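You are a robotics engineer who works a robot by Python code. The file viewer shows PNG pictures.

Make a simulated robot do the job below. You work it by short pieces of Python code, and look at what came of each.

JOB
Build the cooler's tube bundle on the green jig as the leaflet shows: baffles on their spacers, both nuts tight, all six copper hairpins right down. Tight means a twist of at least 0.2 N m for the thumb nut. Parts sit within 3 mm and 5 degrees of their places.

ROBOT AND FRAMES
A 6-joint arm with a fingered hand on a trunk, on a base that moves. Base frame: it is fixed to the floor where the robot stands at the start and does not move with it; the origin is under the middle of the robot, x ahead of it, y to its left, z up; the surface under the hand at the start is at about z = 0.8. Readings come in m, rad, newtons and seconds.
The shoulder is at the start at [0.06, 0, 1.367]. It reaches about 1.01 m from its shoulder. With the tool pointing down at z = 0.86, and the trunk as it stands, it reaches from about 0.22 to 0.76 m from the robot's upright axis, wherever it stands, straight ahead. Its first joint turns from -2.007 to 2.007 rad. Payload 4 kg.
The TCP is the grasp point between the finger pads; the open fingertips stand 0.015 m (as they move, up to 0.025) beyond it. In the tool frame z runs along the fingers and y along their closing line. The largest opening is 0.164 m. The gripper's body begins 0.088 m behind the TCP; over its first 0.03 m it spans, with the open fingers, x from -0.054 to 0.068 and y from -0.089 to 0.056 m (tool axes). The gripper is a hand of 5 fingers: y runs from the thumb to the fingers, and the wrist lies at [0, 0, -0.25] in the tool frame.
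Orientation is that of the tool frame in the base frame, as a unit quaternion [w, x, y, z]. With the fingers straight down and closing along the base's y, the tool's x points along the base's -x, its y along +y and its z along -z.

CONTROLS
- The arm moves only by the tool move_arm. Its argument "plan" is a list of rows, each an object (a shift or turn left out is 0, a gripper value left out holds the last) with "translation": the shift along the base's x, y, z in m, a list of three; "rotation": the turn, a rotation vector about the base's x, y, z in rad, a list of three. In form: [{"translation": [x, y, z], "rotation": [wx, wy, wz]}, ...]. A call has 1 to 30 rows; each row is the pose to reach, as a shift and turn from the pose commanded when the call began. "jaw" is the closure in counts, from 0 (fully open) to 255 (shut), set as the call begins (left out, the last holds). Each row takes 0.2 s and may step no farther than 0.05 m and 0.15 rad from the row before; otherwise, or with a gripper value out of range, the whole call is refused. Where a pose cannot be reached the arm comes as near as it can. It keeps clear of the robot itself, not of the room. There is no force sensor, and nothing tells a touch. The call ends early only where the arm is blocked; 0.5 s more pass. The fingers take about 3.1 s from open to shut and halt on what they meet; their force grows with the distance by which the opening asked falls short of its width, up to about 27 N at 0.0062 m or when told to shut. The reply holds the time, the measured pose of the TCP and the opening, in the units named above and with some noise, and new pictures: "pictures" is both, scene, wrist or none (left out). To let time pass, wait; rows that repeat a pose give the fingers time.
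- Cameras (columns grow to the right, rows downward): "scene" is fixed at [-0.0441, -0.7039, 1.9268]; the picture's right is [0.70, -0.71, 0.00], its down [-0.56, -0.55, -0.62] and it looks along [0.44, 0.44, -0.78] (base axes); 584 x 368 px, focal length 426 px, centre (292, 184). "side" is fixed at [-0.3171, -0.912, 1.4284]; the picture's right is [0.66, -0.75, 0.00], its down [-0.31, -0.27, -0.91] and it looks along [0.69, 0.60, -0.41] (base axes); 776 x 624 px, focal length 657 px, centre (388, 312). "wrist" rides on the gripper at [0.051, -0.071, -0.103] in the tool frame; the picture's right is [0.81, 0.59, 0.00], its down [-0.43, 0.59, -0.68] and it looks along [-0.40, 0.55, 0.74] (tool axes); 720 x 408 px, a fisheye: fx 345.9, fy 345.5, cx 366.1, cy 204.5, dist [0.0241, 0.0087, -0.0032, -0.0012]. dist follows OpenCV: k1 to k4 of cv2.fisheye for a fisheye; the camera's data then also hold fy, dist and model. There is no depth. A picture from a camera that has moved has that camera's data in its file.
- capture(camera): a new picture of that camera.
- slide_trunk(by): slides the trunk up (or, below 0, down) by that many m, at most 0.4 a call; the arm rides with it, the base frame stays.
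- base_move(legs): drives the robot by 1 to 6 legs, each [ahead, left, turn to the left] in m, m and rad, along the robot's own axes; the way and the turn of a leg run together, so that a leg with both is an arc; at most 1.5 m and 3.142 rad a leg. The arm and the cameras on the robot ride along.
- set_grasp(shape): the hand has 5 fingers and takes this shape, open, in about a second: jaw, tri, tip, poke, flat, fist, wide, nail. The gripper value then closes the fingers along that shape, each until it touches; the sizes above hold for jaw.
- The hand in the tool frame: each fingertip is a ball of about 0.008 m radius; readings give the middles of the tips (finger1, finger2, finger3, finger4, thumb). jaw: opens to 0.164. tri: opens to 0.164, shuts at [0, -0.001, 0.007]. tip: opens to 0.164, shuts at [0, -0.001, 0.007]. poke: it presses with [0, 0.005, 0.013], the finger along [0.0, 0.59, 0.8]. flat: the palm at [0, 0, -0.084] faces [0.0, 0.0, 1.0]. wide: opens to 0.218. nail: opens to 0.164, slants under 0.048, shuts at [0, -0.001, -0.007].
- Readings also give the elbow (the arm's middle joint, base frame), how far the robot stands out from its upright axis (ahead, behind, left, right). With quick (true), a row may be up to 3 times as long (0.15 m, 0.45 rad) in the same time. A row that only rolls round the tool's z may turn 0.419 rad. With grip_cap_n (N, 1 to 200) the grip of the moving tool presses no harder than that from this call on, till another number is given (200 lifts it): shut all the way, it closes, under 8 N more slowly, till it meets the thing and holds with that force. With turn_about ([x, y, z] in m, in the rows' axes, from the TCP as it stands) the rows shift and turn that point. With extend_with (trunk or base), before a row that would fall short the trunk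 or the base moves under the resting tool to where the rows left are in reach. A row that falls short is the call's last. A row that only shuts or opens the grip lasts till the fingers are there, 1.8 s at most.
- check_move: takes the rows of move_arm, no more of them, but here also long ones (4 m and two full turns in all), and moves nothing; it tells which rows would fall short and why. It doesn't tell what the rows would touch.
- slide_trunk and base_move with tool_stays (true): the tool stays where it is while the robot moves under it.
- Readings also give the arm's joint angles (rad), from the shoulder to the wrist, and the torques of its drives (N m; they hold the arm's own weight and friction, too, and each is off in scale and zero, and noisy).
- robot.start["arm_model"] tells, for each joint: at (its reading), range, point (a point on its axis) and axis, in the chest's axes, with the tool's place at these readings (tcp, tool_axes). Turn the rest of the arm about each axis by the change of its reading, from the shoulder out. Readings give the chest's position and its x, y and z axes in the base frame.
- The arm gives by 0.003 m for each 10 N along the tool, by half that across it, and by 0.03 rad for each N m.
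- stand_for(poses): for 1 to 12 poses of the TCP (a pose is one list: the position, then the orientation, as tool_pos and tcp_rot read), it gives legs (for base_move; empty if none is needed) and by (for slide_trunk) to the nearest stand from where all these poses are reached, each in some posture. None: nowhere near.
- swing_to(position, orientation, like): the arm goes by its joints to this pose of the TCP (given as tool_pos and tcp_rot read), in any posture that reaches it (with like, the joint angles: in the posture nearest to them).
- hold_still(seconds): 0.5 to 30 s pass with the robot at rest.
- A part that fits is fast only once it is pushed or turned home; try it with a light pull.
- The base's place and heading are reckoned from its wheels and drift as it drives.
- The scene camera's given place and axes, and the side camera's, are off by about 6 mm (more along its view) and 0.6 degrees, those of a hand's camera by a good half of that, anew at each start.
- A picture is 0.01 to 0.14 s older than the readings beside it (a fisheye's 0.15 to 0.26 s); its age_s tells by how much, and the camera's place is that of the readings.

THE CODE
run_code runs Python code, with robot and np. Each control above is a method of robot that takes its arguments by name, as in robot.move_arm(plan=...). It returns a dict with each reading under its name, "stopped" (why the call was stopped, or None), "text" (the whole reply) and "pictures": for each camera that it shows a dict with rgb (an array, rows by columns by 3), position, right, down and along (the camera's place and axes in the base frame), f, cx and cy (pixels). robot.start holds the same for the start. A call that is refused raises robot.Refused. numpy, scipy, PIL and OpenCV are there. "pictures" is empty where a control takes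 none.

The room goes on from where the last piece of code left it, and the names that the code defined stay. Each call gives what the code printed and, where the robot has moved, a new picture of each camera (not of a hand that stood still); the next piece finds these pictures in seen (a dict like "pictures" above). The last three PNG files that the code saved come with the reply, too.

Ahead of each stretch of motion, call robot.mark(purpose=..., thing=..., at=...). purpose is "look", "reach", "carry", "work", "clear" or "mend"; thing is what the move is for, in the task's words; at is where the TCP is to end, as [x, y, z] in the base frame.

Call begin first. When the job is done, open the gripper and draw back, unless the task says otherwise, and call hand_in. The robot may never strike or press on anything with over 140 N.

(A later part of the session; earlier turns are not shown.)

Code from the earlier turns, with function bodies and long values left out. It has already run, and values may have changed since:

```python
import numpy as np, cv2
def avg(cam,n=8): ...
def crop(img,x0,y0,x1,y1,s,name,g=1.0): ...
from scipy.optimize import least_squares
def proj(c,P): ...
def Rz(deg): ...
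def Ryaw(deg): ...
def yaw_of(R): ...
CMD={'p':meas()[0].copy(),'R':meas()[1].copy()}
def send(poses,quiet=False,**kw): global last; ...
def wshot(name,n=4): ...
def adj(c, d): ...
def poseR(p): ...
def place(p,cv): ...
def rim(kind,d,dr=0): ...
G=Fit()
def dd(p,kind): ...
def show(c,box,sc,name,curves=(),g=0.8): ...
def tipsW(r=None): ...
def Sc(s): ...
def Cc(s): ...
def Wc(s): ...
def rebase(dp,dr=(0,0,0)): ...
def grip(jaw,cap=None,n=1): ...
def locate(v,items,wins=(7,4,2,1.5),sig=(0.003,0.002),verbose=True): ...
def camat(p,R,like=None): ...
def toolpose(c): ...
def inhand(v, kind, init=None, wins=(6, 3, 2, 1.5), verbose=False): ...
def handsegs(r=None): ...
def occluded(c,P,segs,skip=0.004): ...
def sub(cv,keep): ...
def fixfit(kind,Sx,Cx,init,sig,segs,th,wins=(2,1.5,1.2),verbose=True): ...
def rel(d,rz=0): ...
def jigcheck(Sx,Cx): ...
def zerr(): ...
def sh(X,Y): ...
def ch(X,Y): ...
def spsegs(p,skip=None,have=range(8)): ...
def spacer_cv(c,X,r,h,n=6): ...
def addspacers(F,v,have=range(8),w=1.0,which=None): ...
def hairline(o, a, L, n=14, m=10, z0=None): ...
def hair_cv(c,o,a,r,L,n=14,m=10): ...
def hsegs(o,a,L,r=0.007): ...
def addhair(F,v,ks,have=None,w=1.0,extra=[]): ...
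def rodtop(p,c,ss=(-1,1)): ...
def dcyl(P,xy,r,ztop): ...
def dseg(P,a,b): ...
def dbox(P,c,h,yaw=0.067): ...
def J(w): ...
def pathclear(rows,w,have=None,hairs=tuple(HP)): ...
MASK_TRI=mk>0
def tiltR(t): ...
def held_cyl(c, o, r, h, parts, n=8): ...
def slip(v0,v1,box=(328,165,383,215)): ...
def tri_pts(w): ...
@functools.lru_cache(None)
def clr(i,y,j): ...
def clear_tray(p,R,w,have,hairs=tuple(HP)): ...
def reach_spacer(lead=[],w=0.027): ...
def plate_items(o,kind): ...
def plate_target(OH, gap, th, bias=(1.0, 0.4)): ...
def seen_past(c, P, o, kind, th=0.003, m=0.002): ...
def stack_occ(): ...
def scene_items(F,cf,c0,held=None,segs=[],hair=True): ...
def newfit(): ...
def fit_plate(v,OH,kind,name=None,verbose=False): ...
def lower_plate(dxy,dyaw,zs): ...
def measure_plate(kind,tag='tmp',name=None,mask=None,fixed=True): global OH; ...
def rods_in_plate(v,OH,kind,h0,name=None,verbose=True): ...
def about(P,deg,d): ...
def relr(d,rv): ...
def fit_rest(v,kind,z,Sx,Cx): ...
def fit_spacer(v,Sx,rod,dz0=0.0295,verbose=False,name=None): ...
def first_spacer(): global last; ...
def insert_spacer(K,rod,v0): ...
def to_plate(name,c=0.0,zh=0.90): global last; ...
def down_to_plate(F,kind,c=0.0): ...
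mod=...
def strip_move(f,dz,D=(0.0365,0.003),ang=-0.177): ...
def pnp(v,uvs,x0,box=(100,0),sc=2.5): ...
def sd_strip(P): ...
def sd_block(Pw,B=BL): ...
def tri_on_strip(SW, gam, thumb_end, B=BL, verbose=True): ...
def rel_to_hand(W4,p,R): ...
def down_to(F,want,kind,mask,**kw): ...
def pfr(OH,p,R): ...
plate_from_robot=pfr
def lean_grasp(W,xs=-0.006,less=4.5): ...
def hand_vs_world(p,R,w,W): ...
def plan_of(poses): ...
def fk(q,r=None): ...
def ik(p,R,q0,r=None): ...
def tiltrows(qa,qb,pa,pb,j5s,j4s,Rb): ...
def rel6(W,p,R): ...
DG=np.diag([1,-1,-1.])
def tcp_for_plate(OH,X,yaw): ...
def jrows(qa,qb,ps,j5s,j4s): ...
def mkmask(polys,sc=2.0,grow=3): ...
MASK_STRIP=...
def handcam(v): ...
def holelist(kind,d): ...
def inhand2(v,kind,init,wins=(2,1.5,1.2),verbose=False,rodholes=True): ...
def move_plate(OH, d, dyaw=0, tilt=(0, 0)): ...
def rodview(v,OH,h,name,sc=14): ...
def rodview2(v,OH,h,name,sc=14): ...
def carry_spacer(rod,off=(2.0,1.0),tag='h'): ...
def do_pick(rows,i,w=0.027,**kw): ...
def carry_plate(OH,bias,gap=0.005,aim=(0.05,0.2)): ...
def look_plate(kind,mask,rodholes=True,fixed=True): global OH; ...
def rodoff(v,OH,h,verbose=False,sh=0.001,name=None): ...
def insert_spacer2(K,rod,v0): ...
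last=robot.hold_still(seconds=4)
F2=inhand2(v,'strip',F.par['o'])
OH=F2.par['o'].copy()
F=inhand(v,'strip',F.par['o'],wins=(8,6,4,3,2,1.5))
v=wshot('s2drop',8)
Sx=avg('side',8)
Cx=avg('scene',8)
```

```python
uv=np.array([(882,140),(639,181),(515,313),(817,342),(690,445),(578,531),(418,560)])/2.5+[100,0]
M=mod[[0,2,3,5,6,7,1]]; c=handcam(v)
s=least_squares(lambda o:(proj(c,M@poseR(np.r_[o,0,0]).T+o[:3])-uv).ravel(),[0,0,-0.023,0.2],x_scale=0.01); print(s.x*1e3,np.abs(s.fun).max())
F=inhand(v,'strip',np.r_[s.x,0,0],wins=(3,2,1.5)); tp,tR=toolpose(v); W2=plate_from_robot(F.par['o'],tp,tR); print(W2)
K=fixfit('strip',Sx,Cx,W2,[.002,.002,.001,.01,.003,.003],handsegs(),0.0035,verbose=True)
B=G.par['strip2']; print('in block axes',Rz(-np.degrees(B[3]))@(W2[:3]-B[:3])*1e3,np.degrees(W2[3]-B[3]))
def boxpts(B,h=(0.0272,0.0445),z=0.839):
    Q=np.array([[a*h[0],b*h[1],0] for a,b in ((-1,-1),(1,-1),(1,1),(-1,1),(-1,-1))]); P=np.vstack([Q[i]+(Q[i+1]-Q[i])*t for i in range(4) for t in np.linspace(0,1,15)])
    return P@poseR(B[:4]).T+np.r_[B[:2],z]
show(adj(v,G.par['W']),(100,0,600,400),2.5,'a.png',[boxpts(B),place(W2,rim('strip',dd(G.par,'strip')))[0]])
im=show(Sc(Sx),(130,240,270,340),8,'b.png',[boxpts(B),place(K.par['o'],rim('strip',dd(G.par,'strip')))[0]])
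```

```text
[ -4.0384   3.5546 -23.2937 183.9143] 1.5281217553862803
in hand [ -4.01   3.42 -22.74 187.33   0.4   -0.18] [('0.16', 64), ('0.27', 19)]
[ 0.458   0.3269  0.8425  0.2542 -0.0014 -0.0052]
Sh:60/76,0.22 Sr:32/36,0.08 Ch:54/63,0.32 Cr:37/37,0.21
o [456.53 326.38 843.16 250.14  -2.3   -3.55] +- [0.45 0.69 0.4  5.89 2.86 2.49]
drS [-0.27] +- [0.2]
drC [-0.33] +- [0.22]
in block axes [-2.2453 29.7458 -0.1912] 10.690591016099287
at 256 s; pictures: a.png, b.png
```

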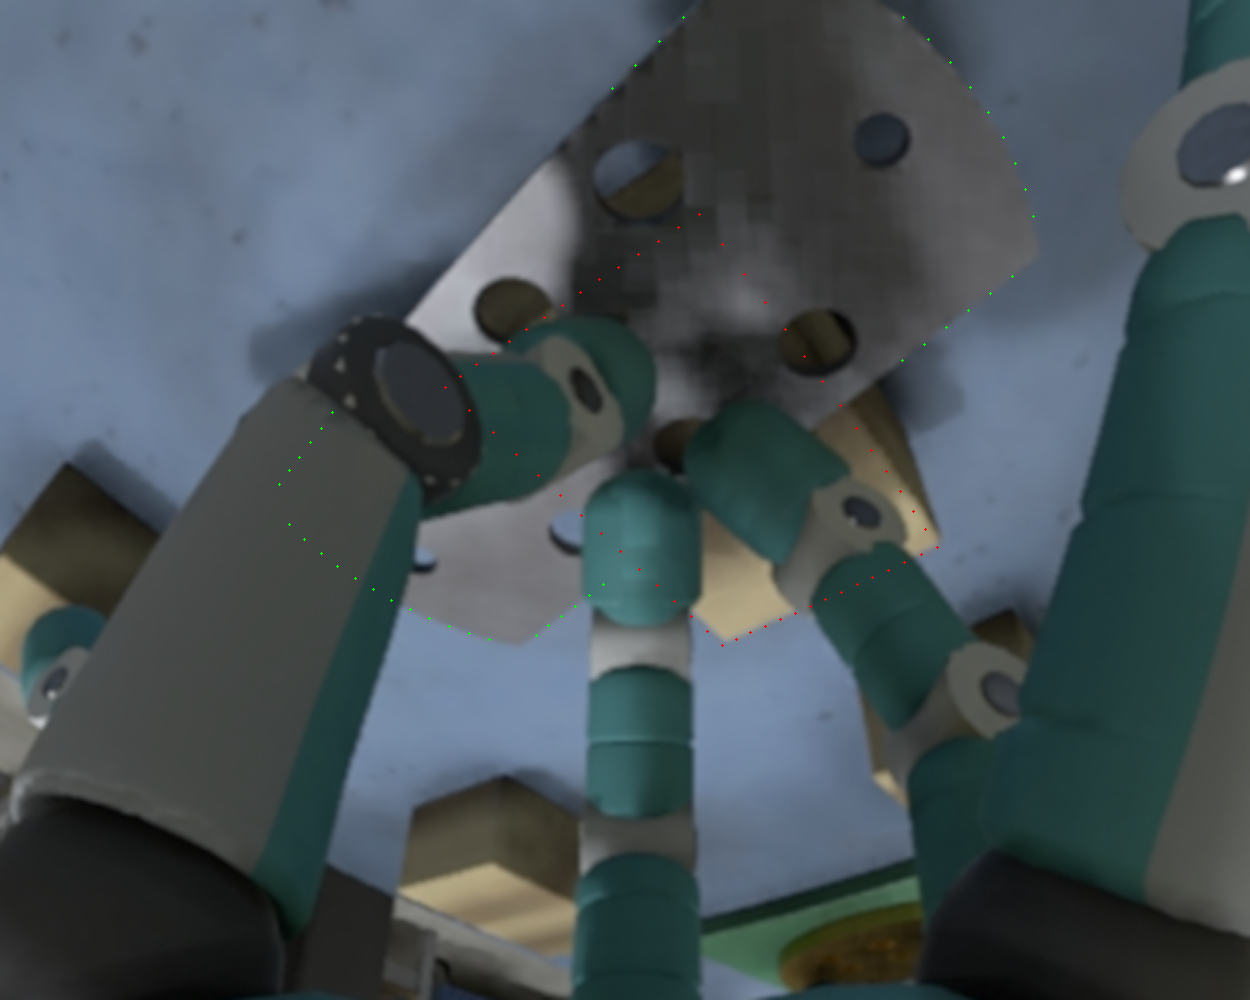

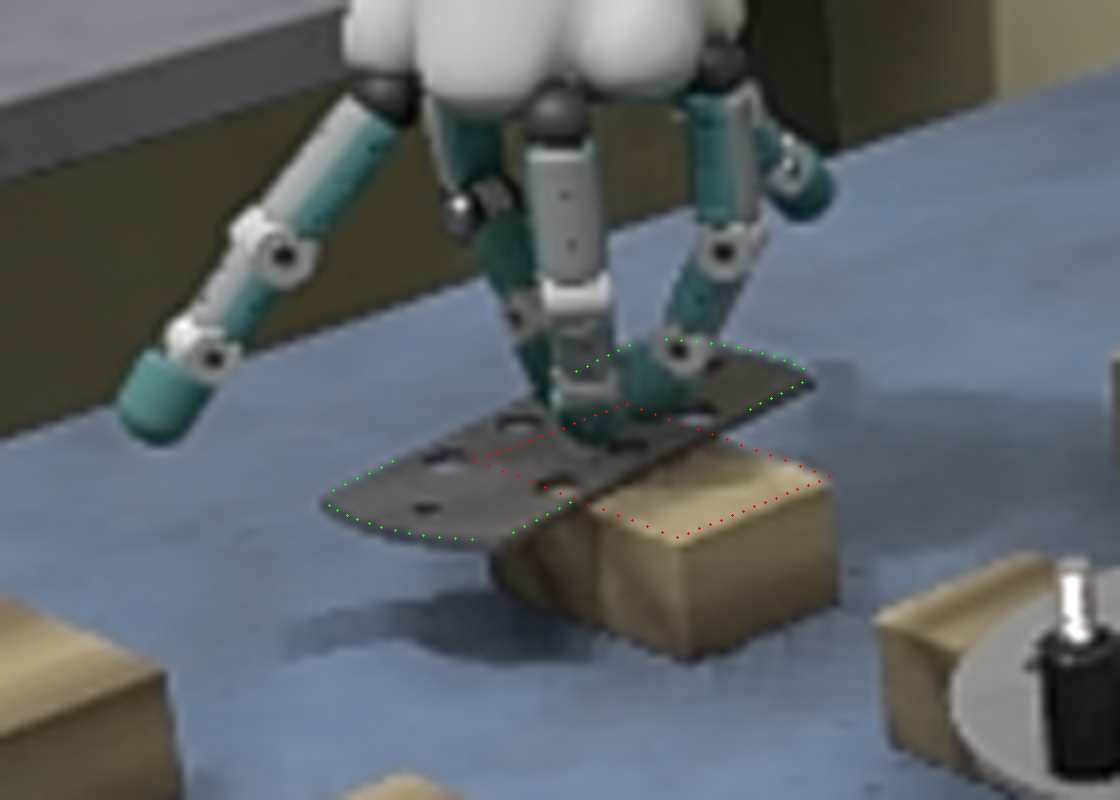

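```python
B=G.par['strip2'].copy(); RBk=Rz(np.degrees(B[3])); W2=np.r_[0.4572,0.3266,0.8428,0.2525,0,0]
def blk(W): return np.r_[(RBk.T@(W[:3]-B[:3]))[:2]*1e3,np.degrees(W[3]-B[3])]
def unblk(c): return np.r_[B[:3]+RBk@[c[0]*1e-3,c[1]*1e-3,0],B[3]+np.radians(c[2]),0,0]
def pinch_pose(W,s0,dz=0.0038):
    R=Ryaw(np.degrees(W[3])); return W[:3]+poseR(W)@[s0,0.0042,dz],R
def tipclear(p,R,r):
    out=[]
    for ang in (270,54,126):
        q=RBk.T@(p+R@np.array([r*np.cos(np.radians(ang)),r*np.sin(np.radians(ang)),0.007])-B[:3]); d=np.abs(q[:2])-[0.0272,0.0445]
        out.append(np.linalg.norm(np.maximum(d,0))+min(d.max(),0)-0.008)
    return np.round(np.array(out)*1e3,1)
c0=blk(W2); c1=np.array([6,29.5,60]); print(c0)
for s0 in (0.034,0.036):
    print('s0',s0,'open',tipclear(*pinch_pose(W2,s0),0.052))
    for a in np.linspace(0,1,6): print('  ',tipclear(*pinch_pose(unblk(c0+(c1-c0)*a),s0),0.0415))
    print('  open',tipclear(*pinch_pose(unblk(c1),s0),0.052))
print('final',tipclear(*pinch_pose(unblk(c1),0),0.052),tipclear(*pinch_pose(unblk(c1),0),0.0415))
print(hand_vs_world(*pinch_pose(unblk(c1),0),0.088,None),hand_vs_world(*pinch_pose(W2,0.035),0.088,None))
```

```text
[-3.0837 29.4631 10.5915]
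s0 0.034 open [ 3.9 23.1 41. ]
   [ 2.  15.9 30.5]
   [ 8.4 15.7 34.8]
   [13.5 14.4 39.3]
   [17.2 12.  43.5]
   [19.4  8.6 46. ]
   [20.1  4.2 46.5]
  open [29.2  4.2 56. ]
s0 0.036 open [ 5.9 23.4 42.3]
   [ 4.  16.2 31.9]
   [10.3 16.4 36.1]
   [15.3 15.4 40.5]
   [18.7 13.3 44.8]
   [20.7 10.1 47.6]
   [21.1  5.9 48.2]
  open [30.2  5.5 57.8]
final [12.2 14.2 26.6] [ 3.1  3.7 17. ]
{'bstrip2': (10.2, 0)} {'bstrip2': (3.0, 0)}
at 256 s; pictures: none, as the robot has not moved
```

```python
P1,R1=pinch_pose(W2,0.035); print(P1,yaw_of(R1))
robot.mark(purpose='mend',thing='strip baffle',at=[float(x) for x in P1])
p0=CMD['p'].copy(); y0=yaw_of(CMD['R']); y1=yaw_of(R1); ph=P1+[0,0,0.024]-[0.0003,0.0008,0]
n=23; ss=np.r_[0.5,np.ones(n-1),0.5]; ss=np.cumsum(ss)/ss.sum()
rows=[(p0+(ph-p0)*s+[0,0,0.004*np.sin(np.pi*s)],Ryaw(y0+(y1-y0)*s)) for s in ss]
print(robot.check_move(plan=plan_of(rows))['text'])
send(rows,jaw=J(0.088),grip_cap_n=200)
v=wshot('tmp',5); v['mask']=MASK_STRIP; tp,tR=toolpose(v); o0=rel6(W2,tp,tR); print(o0*1e3)
F=inhand(v,'strip',o0,wins=(6,4,3,2,1.5)); F.draw(F.cf,(100,0,620,330),2.6,'a.png')
```

```text
[0.49   0.3394 0.8466] 14.467184327053287
every row is in reach
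fingertips at the last pose, as now bent (base frame): [[0.392, 0.277, 0.881], [0.479, 0.348, 0.863], [0.495, 0.352, 0.863], [0.609, 0.332, 0.881], [0.492, 0.332, 0.863]]
t 261.4 pos [0.4908 0.339  0.8688] yaw 14.36 err mm [ 1.1  0.4 -1.8] rot mrad [-0.5  4.  -1.8] w 0.0876 tq [-0.63, -18.82, -0.67, -8.89, -0.12, 0.11, -0.02] 
[   34.959      3.8913   -26.9366 -3141.3225    -0.2564     5.961 ]
in hand [   36.43     2.69   -26.68 -3139.74    -0.58     2.  ] [('0.13', 94), ('0.16', 18)]
at 261 s; pictures: scene, wrist, side, a.png
```

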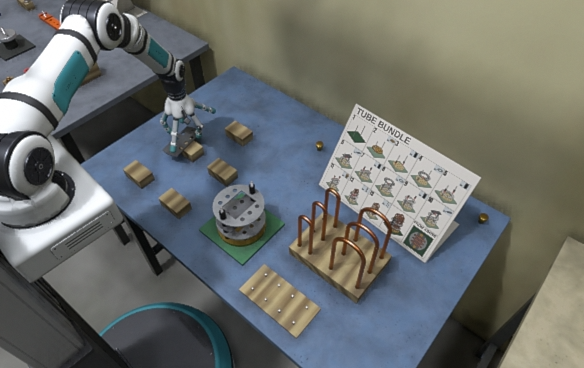

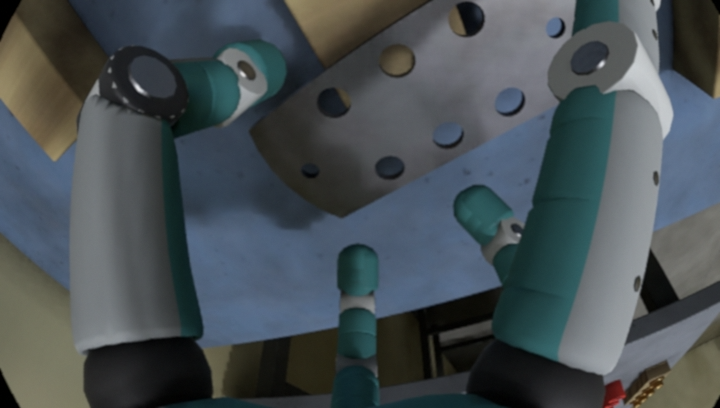

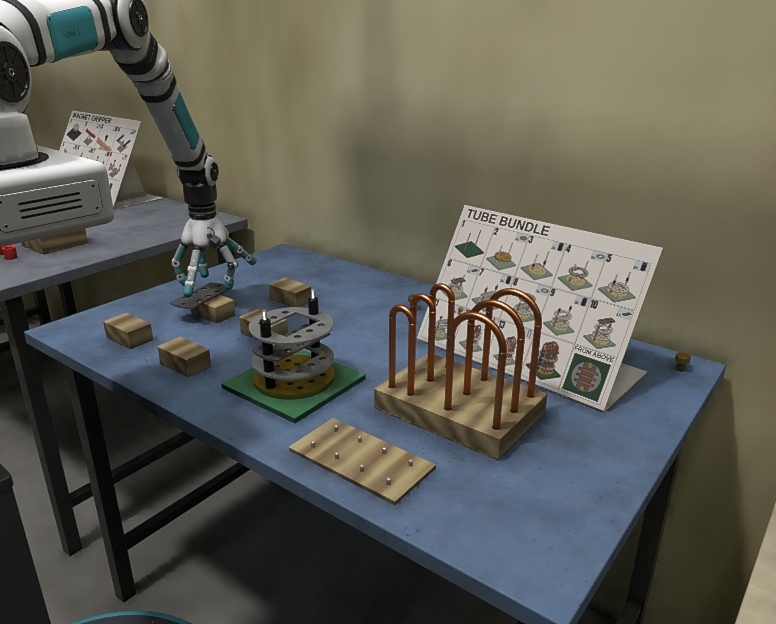

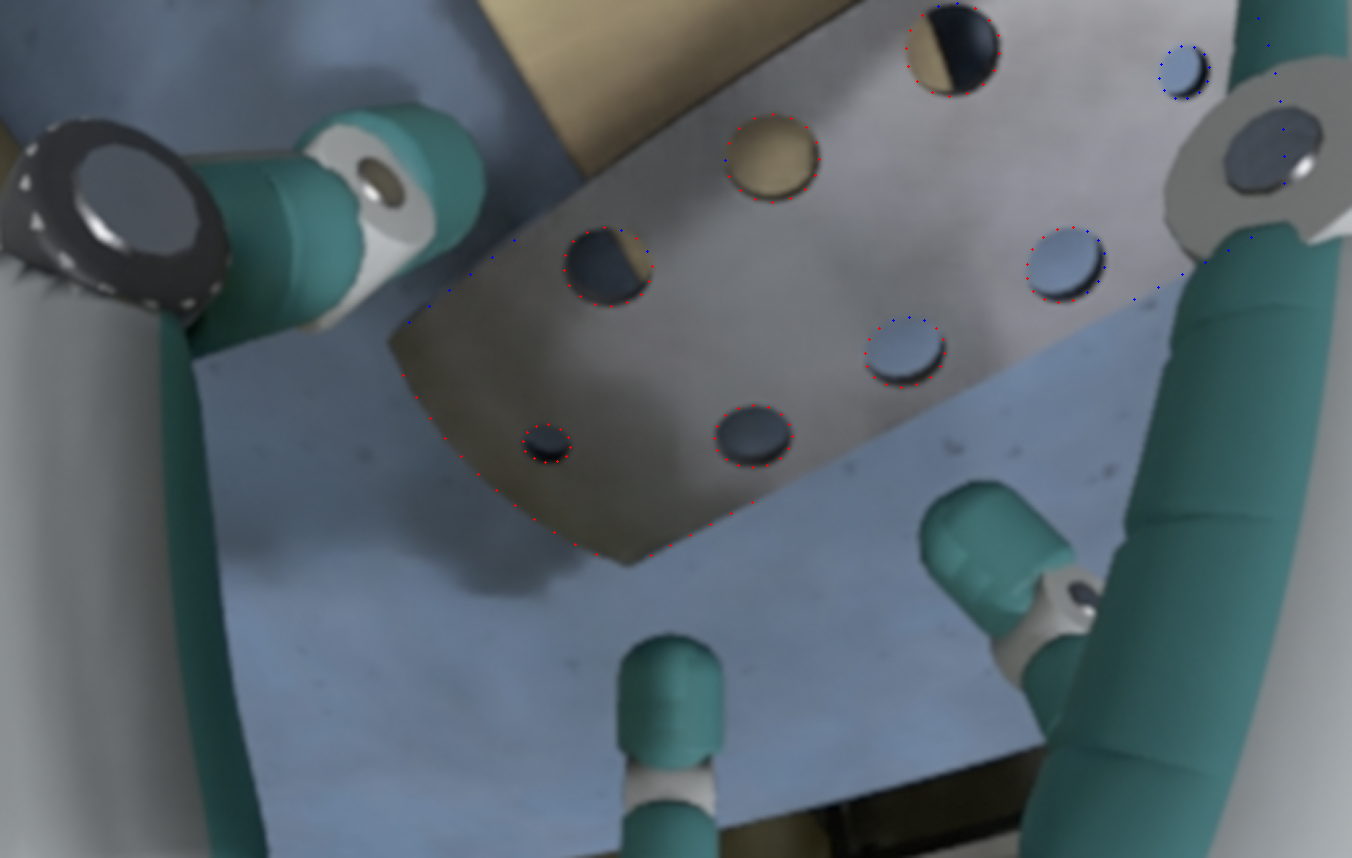

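```python
F=down_to(F,[0.0358,0.0042,-0.0040],'strip',MASK_STRIP)
assert abs(F.par['o'][2]+0.004)<0.0013
r=grip(255,cap=8)
v=wshot('tmp',5); v['mask']=MASK_STRIP
F=inhand(v,'strip',F.par['o'],wins=(6,4,3,2,1.5)); F.draw(F.cf,(100,0,620,330),2.6,'a.png'); OH=F.par['o'].copy()
```

```text
t 262.3 pos [0.4893 0.3409 0.8463] yaw 14.36 err mm [ 0.5  1.  -1.6] rot mrad [-2.5  3.7 -1.8] w 0.0876 tq [-0.48, -19.75, -0.37, -9.52, -0.03, 0.28, 0.02] 
in hand [   34.29     4.37    -5.31 -3138.89    -1.86     7.03] [('0.13', 88), ('0.15', 13)]
Traceback (most recent call last):
  File "code134", line 2, in <module>
    assert abs(F.par['o'][2]+0.004)<0.0013
           ^^^^^^^^^^^^^^^^^^^^^^^^^^^^^^^
AssertionError
at 262 s; pictures: scene, wrist, side
```

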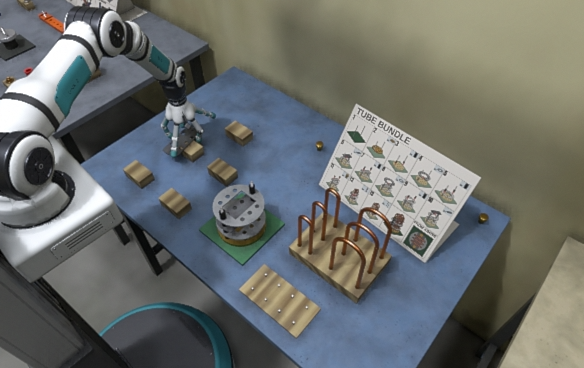

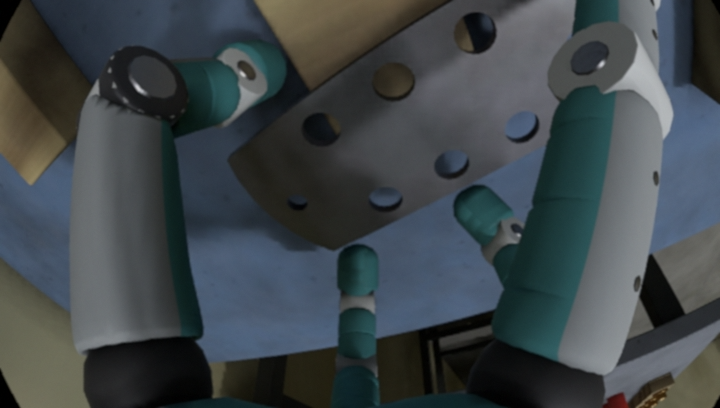

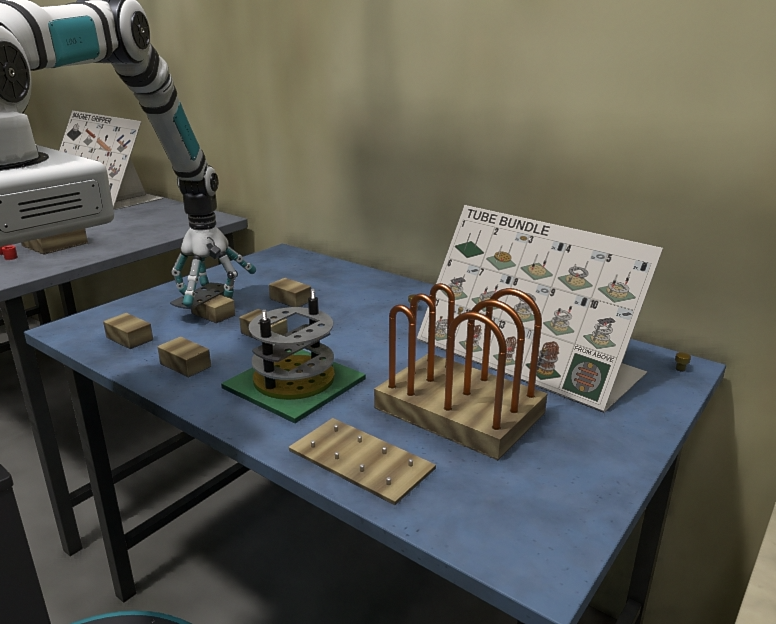

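```python
send([(CMD['p']+CMD['R']@DG@np.array([-0.001,0,-0.001]),CMD['R'])],quiet=True)
r=grip(255,cap=8)
v=wshot('tmp',5); v['mask']=MASK_STRIP
F=inhand(v,'strip',F.par['o'],wins=(6,4,3,2,1.5)); F.draw(F.cf,(100,0,620,330),2.6,'a.png'); OH=F.par['o'].copy()
Sx=avg('side',6); Cx=avg('scene',6); Wn=plate_from_robot(OH,*toolpose(v)); Wn[3]=(Wn[3]+np.pi/2)%np.pi-np.pi/2
K=fixfit('strip',Sx,Cx,Wn,[.002,.002,.001,.01,.003,.003],handsegs(),0.0035,verbose=False); print(blk(Wn),blk(K.par['o']))
```

```text
t 264.6 pos [0.4884 0.3408 0.8461] yaw 14.36 err mm [-1.3  0.6 -0.8] rot mrad [-2.5  3.7 -1.8] w 0.0696 tq [0.07, -19.61, -0.66, -9.5, -0.05, 0.01, 0.0] 
tips [[0.1077, -0.0347, -0.0058], [0.0251, 0.0349, 0.007], [-0.0239, 0.0356, 0.0058], [-0.1098, -0.0354, -0.0081], [-0.0003, -0.0424, 0.006]] radii [0.1132 0.043  0.0429 0.1154 0.0424]
in hand [   35.92     4.06    -4.3  -3132.11    -1.32     5.64] [('0.12', 84), ('0.15', 14)]
[-4.8764 29.2975 11.1239] [-3.893  29.8487 11.4384]
at 265 s; pictures: scene, wrist, side, a.png
```

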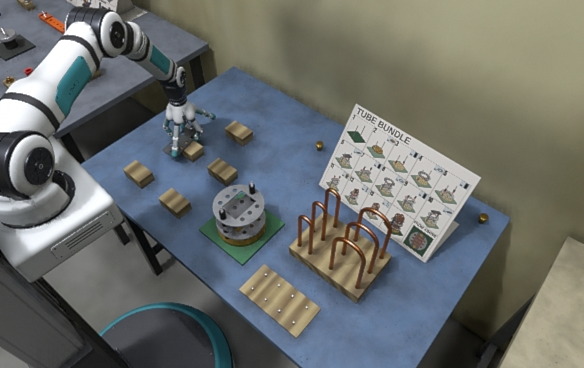

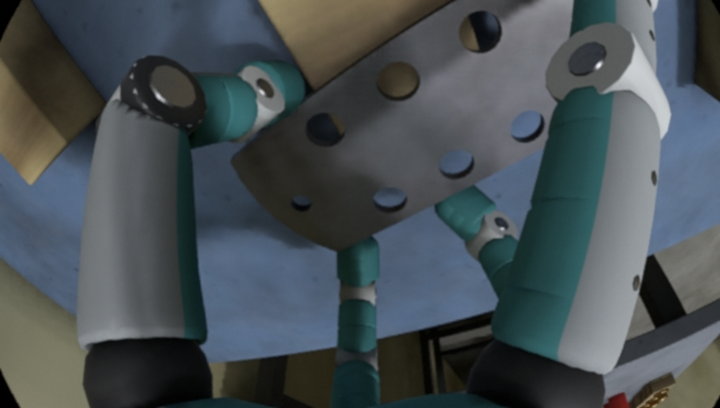

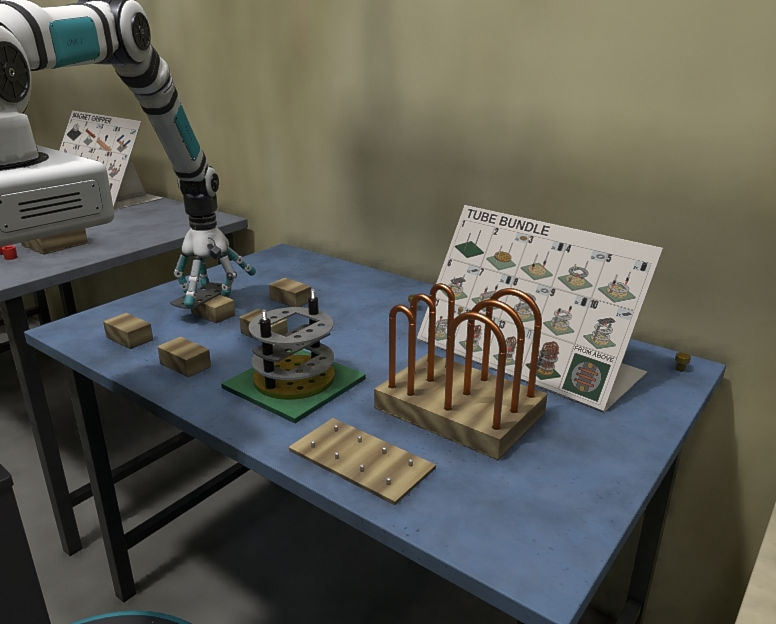

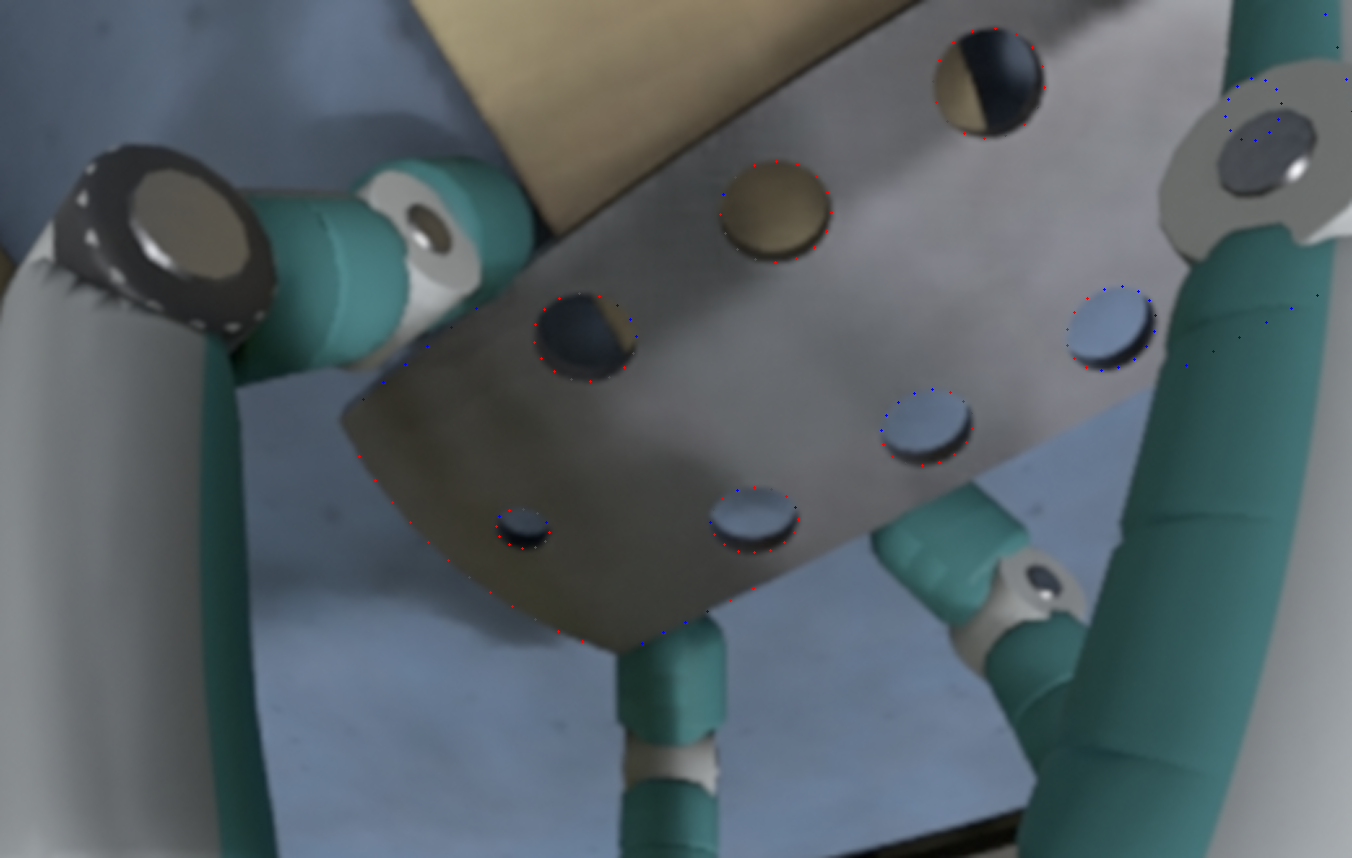

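```python
X0=K.par['o'][:3].copy(); ca=blk(K.par['o']); cb=np.array([6,29.5,61.]); p0=CMD['p'].copy(); R0_=CMD['R'].copy()
ss=np.r_[0.5,np.ones(7),0.5]; ss=np.cumsum(ss)/ss.sum()
rows=[]
for s in ss:
    Rr=Rz((cb[2]-ca[2])*s); rows.append((X0+RBk@np.r_[(cb-ca)[:2]*s*1e-3,0]+Rr@(p0-X0),Rr@R0_))
robot.mark(purpose='mend',thing='strip baffle',at=[float(x) for x in rows[-1][0]])
send(rows); print(last['fingertips'])
v=wshot('tmp',5); v['mask']=MASK_STRIP
F=inhand(v,'strip',OH,wins=(8,6,4,3,2,1.5)); F.draw(F.cf,(100,0,620,330),2.6,'a.png'); OH=F.par['o'].copy()
Sx=avg('side',6); Cx=avg('scene',6); Wn=plate_from_robot(OH,*toolpose(v)); Wn[3]=(Wn[3]+np.pi/2)%np.pi-np.pi/2
K=fixfit('strip',Sx,Cx,Wn,[.002,.002,.001,.01,.003,.003],handsegs(),0.0035,verbose=False); print(blk(Wn),blk(K.par['o']),K.par['o'])
```

```text
t 266.9 pos [0.477  0.3594 0.846 ] yaw 64.01 err mm [-0.8 -1.8 -0.9] rot mrad [-17.    8.3  -0.3] w 0.0687 tq [0.78, -19.24, -0.3, -9.49, -0.27, -0.81, -0.2] 
[[0.1022, -0.0318, -0.0016], [0.024, 0.0353, 0.0053], [-0.0253, 0.0344, 0.0057], [-0.0897, -0.0293, 0.0047], [-0.0004, -0.0426, 0.0068]]
in hand [   35.79     2.46    -4.77 -3160.94    -4.31    20.29] [('0.11', 94), ('0.13', 14)]
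[ 5.4528 30.4153 58.9569] [ 5.2648 30.8853 58.9761] [0.4654 0.3286 0.8426 1.097  0.0006 0.0058]
at 267 s; pictures: scene, wrist, side, a.png
```

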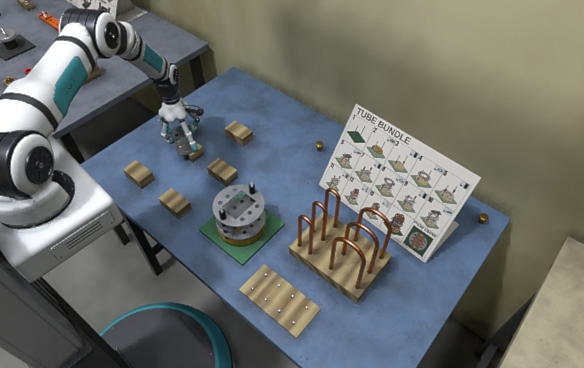

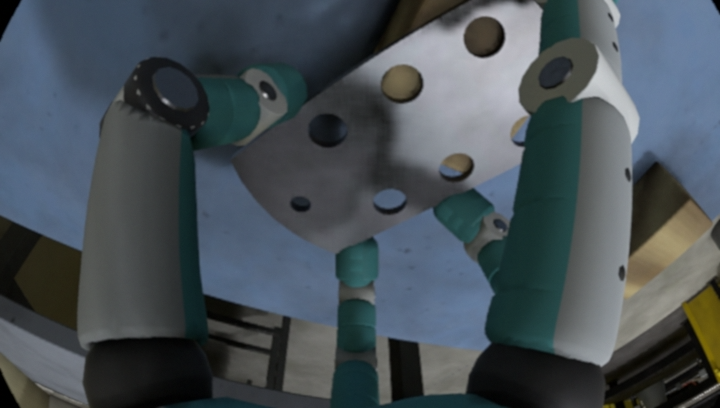

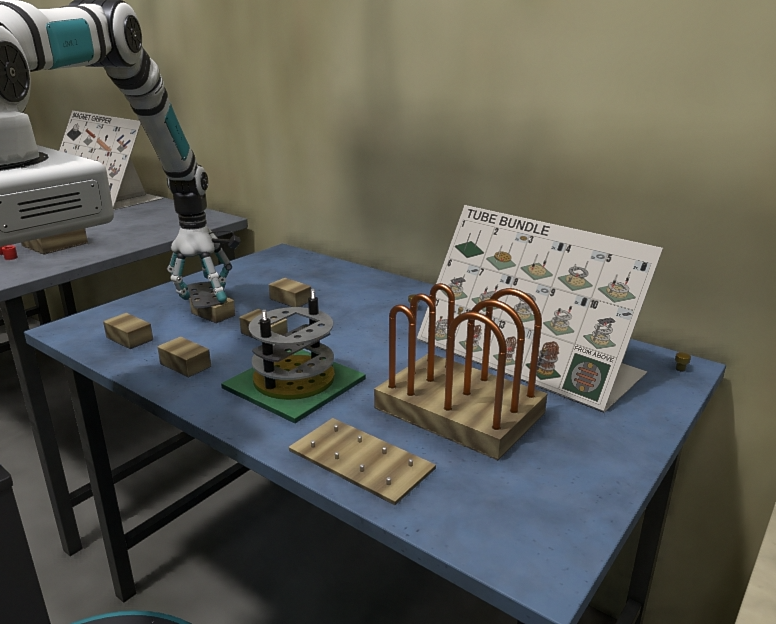

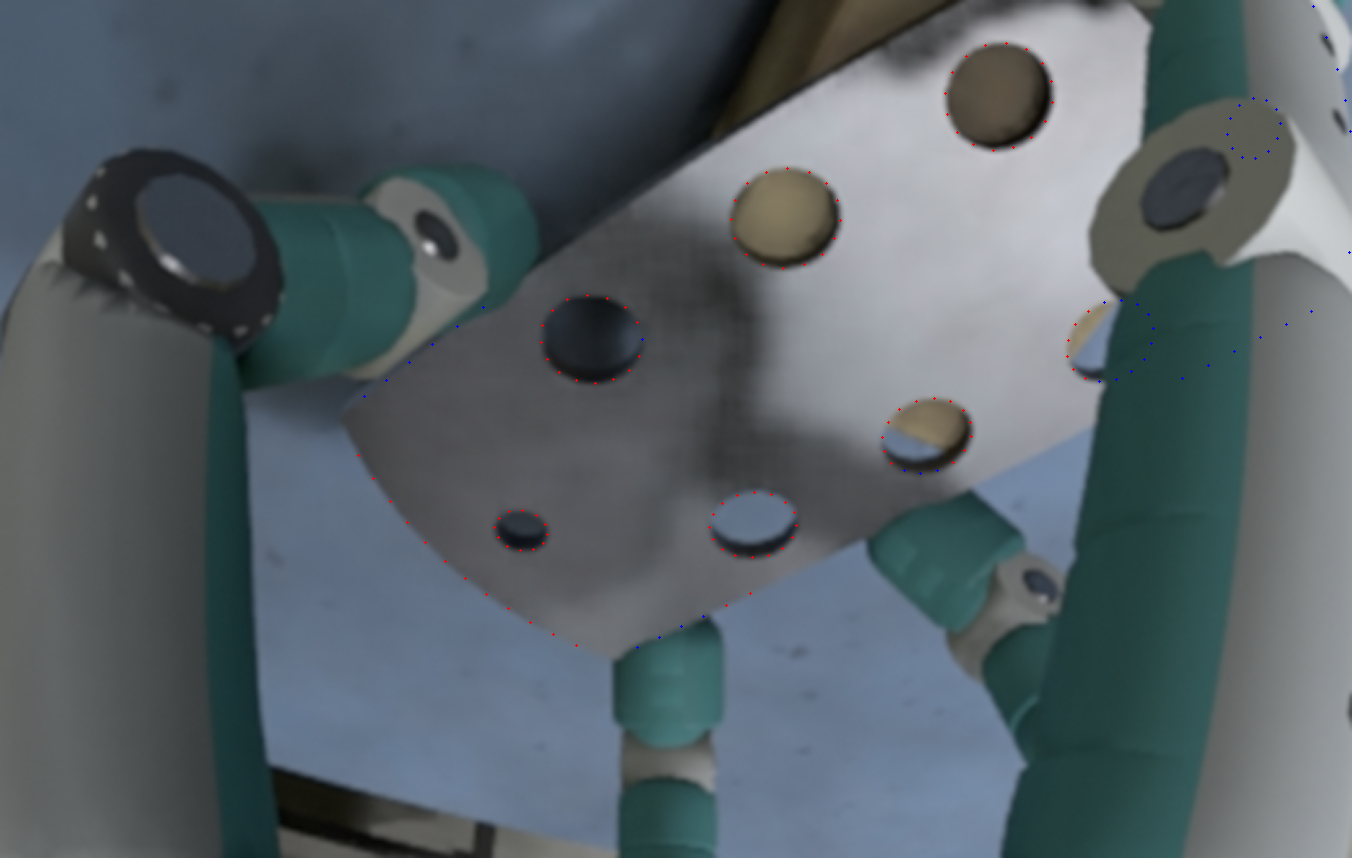

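```python
r=grip(J(0.088),cap=8)
v=wshot('tmp',5); v['mask']=MASK_STRIP
F=inhand(v,'strip',OH,wins=(8,6,4,3,2,1.5)); o=F.par['o'].copy()
Sx=avg('side',6); Cx=avg('scene',6); Wn=plate_from_robot(o,*toolpose(v)); Wn[3]=(Wn[3]+np.pi/2)%np.pi-np.pi/2
K=fixfit('strip',Sx,Cx,Wn,[.002,.002,.001,.01,.003,.003],handsegs(),0.0035,verbose=False); print(blk(Wn),blk(K.par['o']))
Wm=(Wn+K.par['o'])/2; Wm[4:]=0
for s0 in (-0.002,0,0.001,0.002): print(s0,tipclear(*pinch_pose(Wm,s0),0.0415))
Rh=CMD['R']@DG; R2=Rz(np.degrees(o[3]+np.pi))@CMD['R']; Xs=CMD['p']+Rh@o[:3]; T=Xs-R2@DG@np.array([0.0008,0.0042,-0.0040]); p0=CMD['p'].copy(); print(T,p0)
rows=[(p0+(T-p0)*s+[0,0,h],R2) for s,h in ((0.0,0.005),(0.15,0.011),(0.5,0.013),(0.85,0.011),(1,0.005),(1,0))]
send(rows)
v=wshot('tmp',5); v['mask']=MASK_STRIP
F=inhand(v,'strip',[0.0008,0.0042,-0.004,-np.pi,0,0],wins=(6,4,3,2,1.5)); F.draw(F.cf,(100,0,620,330),2.6,'a.png')
```

```text
t 268.6 pos [0.4787 0.3614 0.846 ] yaw 64.01 err mm [ 0.9  0.2 -0.9] rot mrad [-4.9  4.  -0.3] w 0.0872 tq [0.48, -19.83, -0.47, -8.91, -0.03, 0.05, -0.07] 
tips [[0.1092, -0.0347, -0.0065], [0.0295, 0.041, 0.0062], [-0.0298, 0.0417, 0.0067], [-0.1123, -0.0375, -0.0096], [-0.0002, -0.0516, 0.0072]] radii [0.1146 0.0505 0.0513 0.1184 0.0516]
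in hand [   35.84     2.23    -3.4  -3163.84    -1.23     7.01] [('0.10', 92), ('0.16', 14)]
[ 4.8637 29.9791 58.8504] [ 6.7347 32.4617 59.0301]
-0.002 [ 1.5  5.  17.4]
0 [ 2.6  3.9 19.1]
0.001 [ 3.1  3.4 20. ]
0.002 [ 3.6  2.9 20.8]
[0.4608 0.3307 0.8475] [0.4778 0.3612 0.8469]
t 270.1 pos [0.4608 0.3318 0.8478] yaw 63.03 err mm [0.  1.1 0.3] rot mrad [-8.2  2.   4.8] w 0.0872 tq [-0.27, -19.5, -0.68, -8.41, -0.13, 0.14, -0.02] 
in hand [    1.07     3.93    -6.14 -3144.87     0.42     5.11] [('0.11', 116), ('0.36', 33)]
at 270 s; pictures: scene, wrist, side, a.png
```

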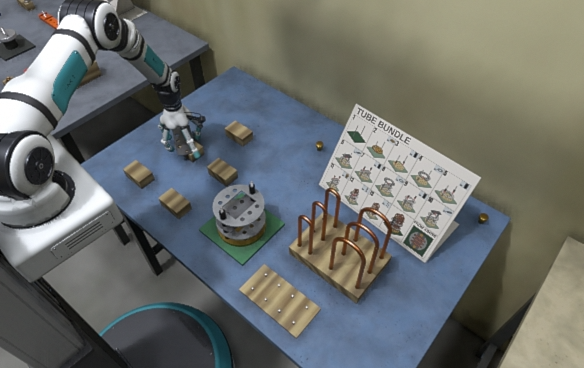

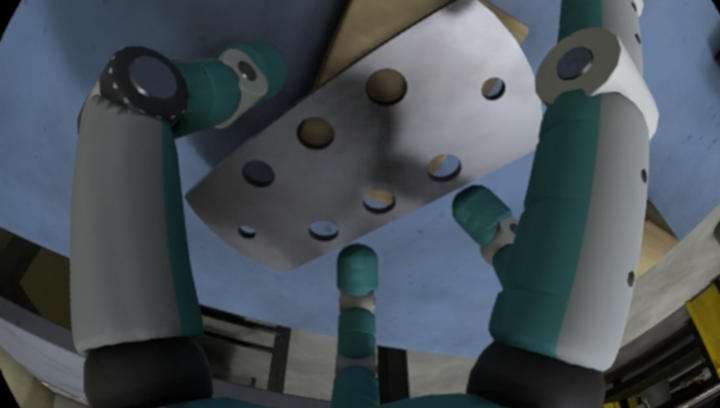

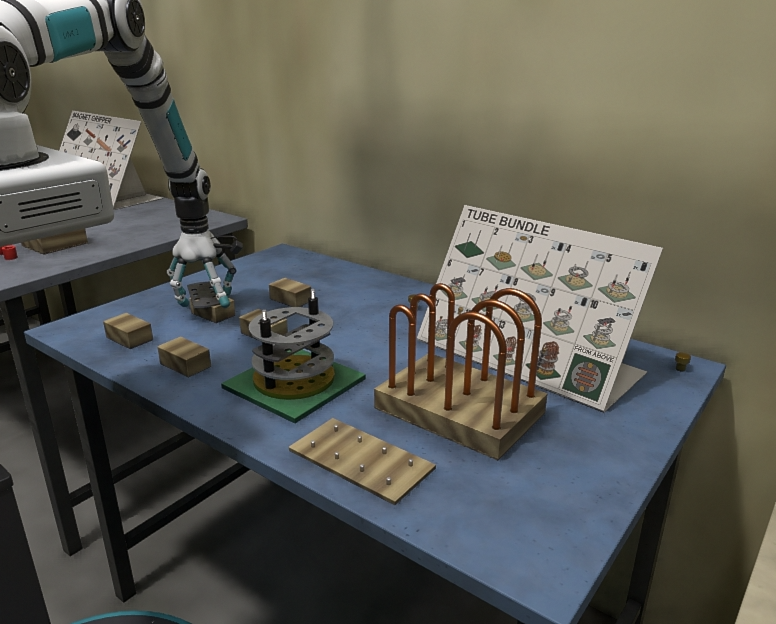

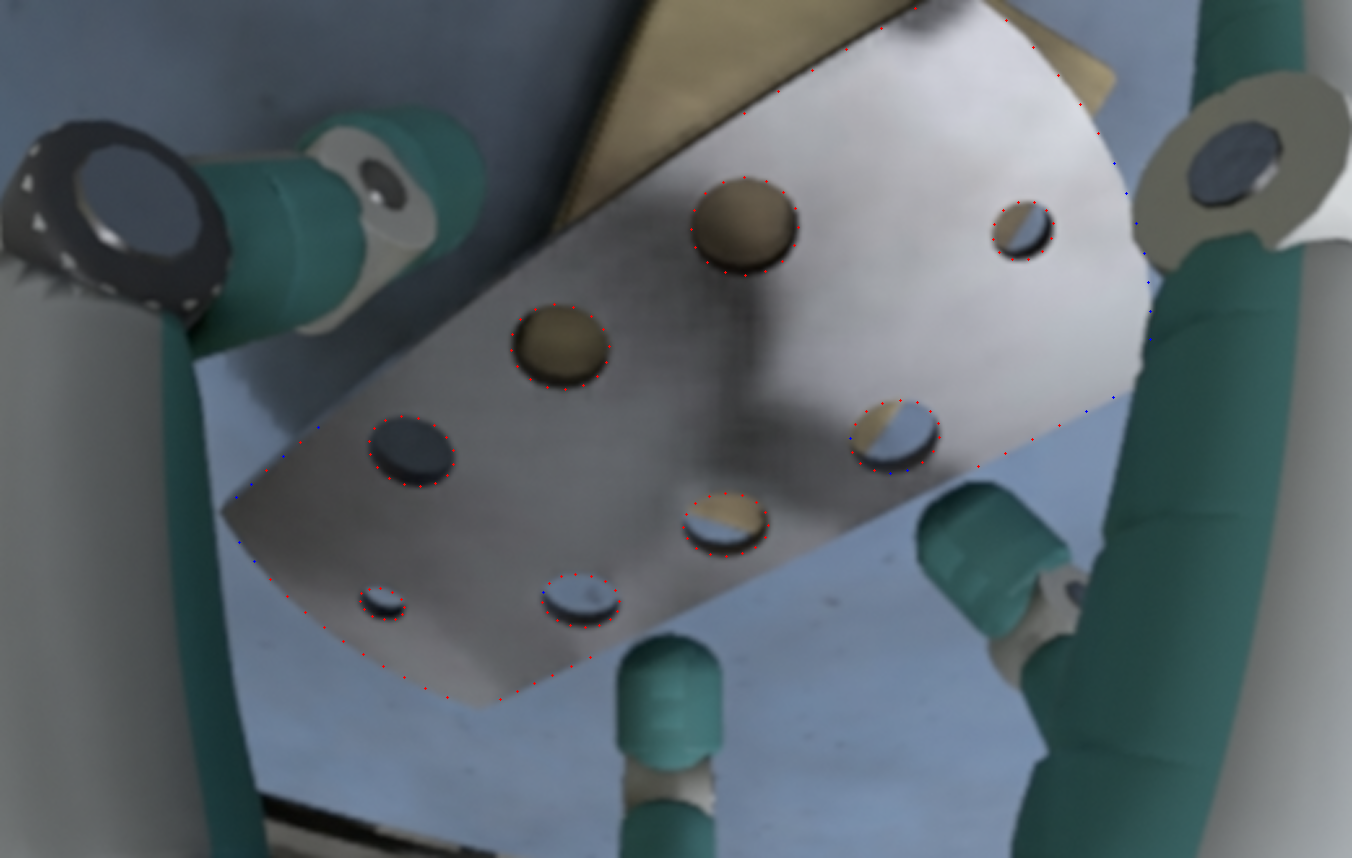

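```python
send([rel((0,0,-2.1))],quiet=True)
v=wshot('tmp',3); v['mask']=MASK_STRIP; F=inhand(v,'strip',F.par['o']+[0,0,0.002,0,0,0],wins=(4,3,2,1.5)); assert -0.0052<F.par['o'][2]<-0.0028
r=grip(255,cap=15)
v=wshot('tmp',5); v['mask']=MASK_STRIP
F=inhand(v,'strip',F.par['o'],wins=(6,4,3,2,1.5)); F.draw(F.cf,(100,0,620,330),2.6,'a.png'); OH=F.par['o'].copy()
```

```text
in hand [    2.18     3.86    -3.12 -3145.      -0.08     5.89] [('0.12', 115), ('0.32', 32)]
t 272.1 pos [0.4617 0.3304 0.844 ] yaw 63.19 err mm [ 0.9 -0.3 -1.4] rot mrad [-3.8  2.4  7.5] w 0.0606 tq [-0.67, -20.07, -0.96, -8.23, 0.07, 0.44, -0.02] 
tips [[0.1058, -0.0339, -0.0038], [0.021, 0.0293, 0.005], [-0.0187, 0.0267, 0.0046], [-0.1058, -0.0358, -0.0049], [0.0001, -0.0346, 0.0052]] radii [0.1111 0.036  0.0326 0.1117 0.0346]
in hand [    2.29     2.3     -0.33 -3140.69    32.14    -2.52] [('0.41', 83), ('1.02', 14)]
at 272 s; pictures: scene, wrist, side, a.png
```

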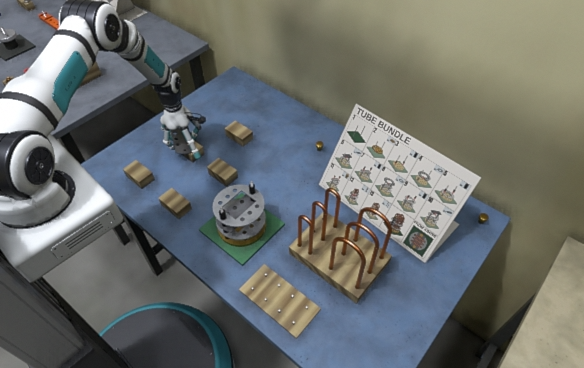

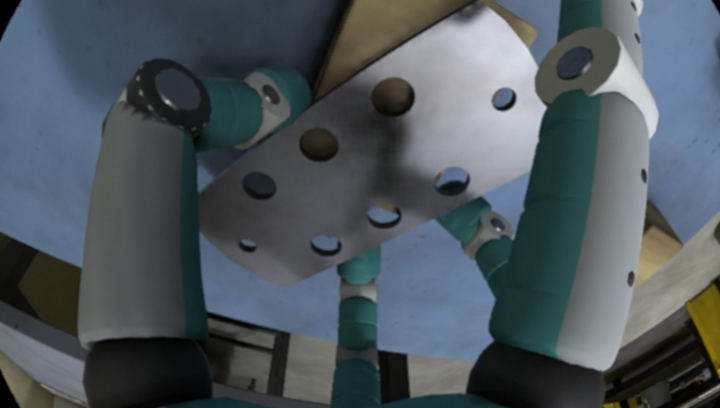

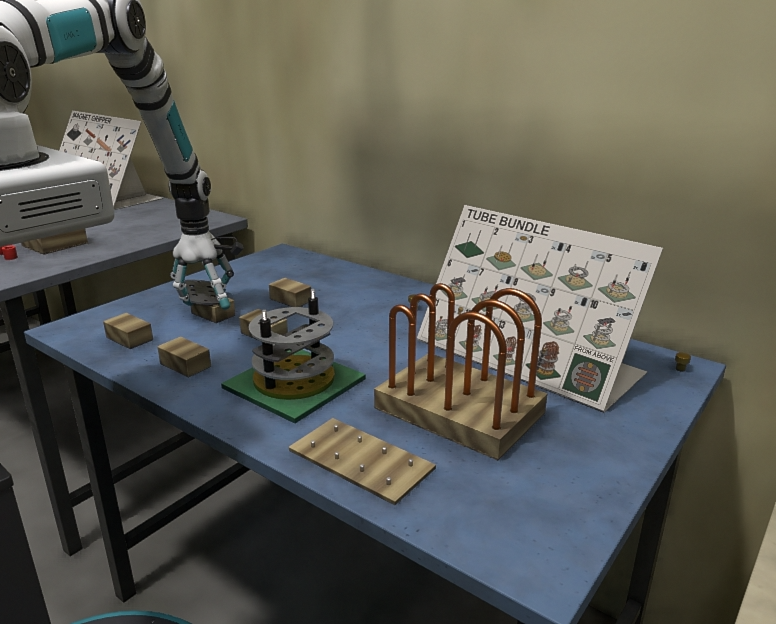

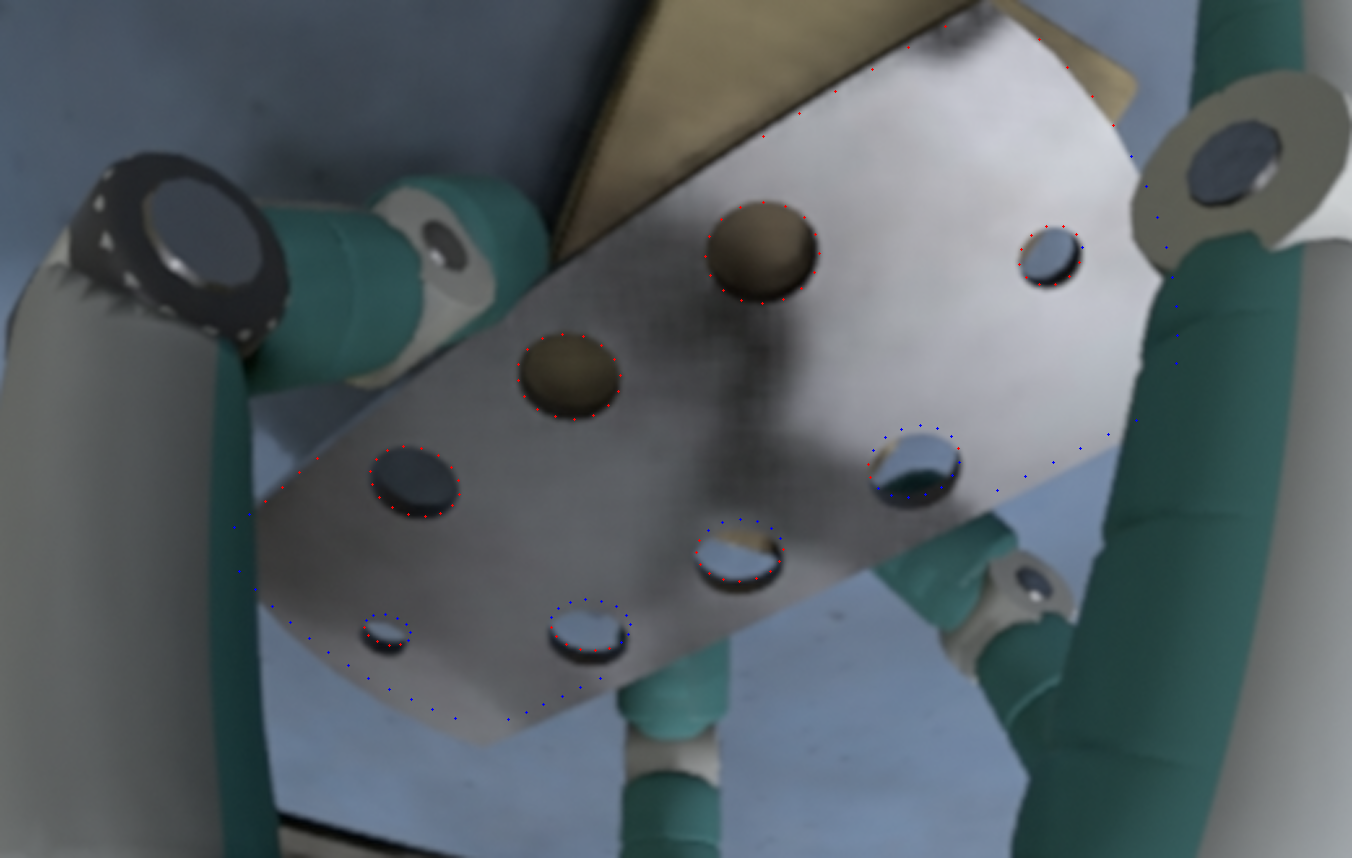

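```python
v=wshot('tmp',8); v['mask']=MASK_STRIP
uvs=[(1051,258),(385,637),(762,252),(569,376),(414,482),(916,470),(739,561),(589,637)]
o=pnp(v,uvs,[0,0,0,0,0,0],box=(100,0),sc=2.6); o[3]-=np.pi
F=inhand(v,'strip',o,wins=(3,2,1.5)); F.draw(F.cf,(100,0,620,330),2.6,'a.png'); OH=F.par['o'].copy()
Sx=avg('side',8); crop(Sx['rgbf'],150,240,260,330,10,'b.png',0.7); print(last['fingertips'])
for t in (-1,1): print(OH[:3]+poseR(OH)@[0,t*0.0325,0])
```

```text
[  2.2053   2.2832   0.4144  -1.9039 -27.1298  11.3959] 0.3606158657639753
in hand [    2.13     2.19     0.72 -3144.6    -31.64    17.06] [('0.10', 103), ('0.34', 31)]
[[0.1058, -0.0339, -0.0038], [0.021, 0.0293, 0.005], [-0.0187, 0.0267, 0.0046], [-0.1058, -0.0358, -0.0049], [0.0001, -0.0346, 0.0052]]
[ 0.0022  0.0347 -0.0003]
[ 0.002  -0.0303  0.0018]
at 272 s; pictures: a.png, b.png
```

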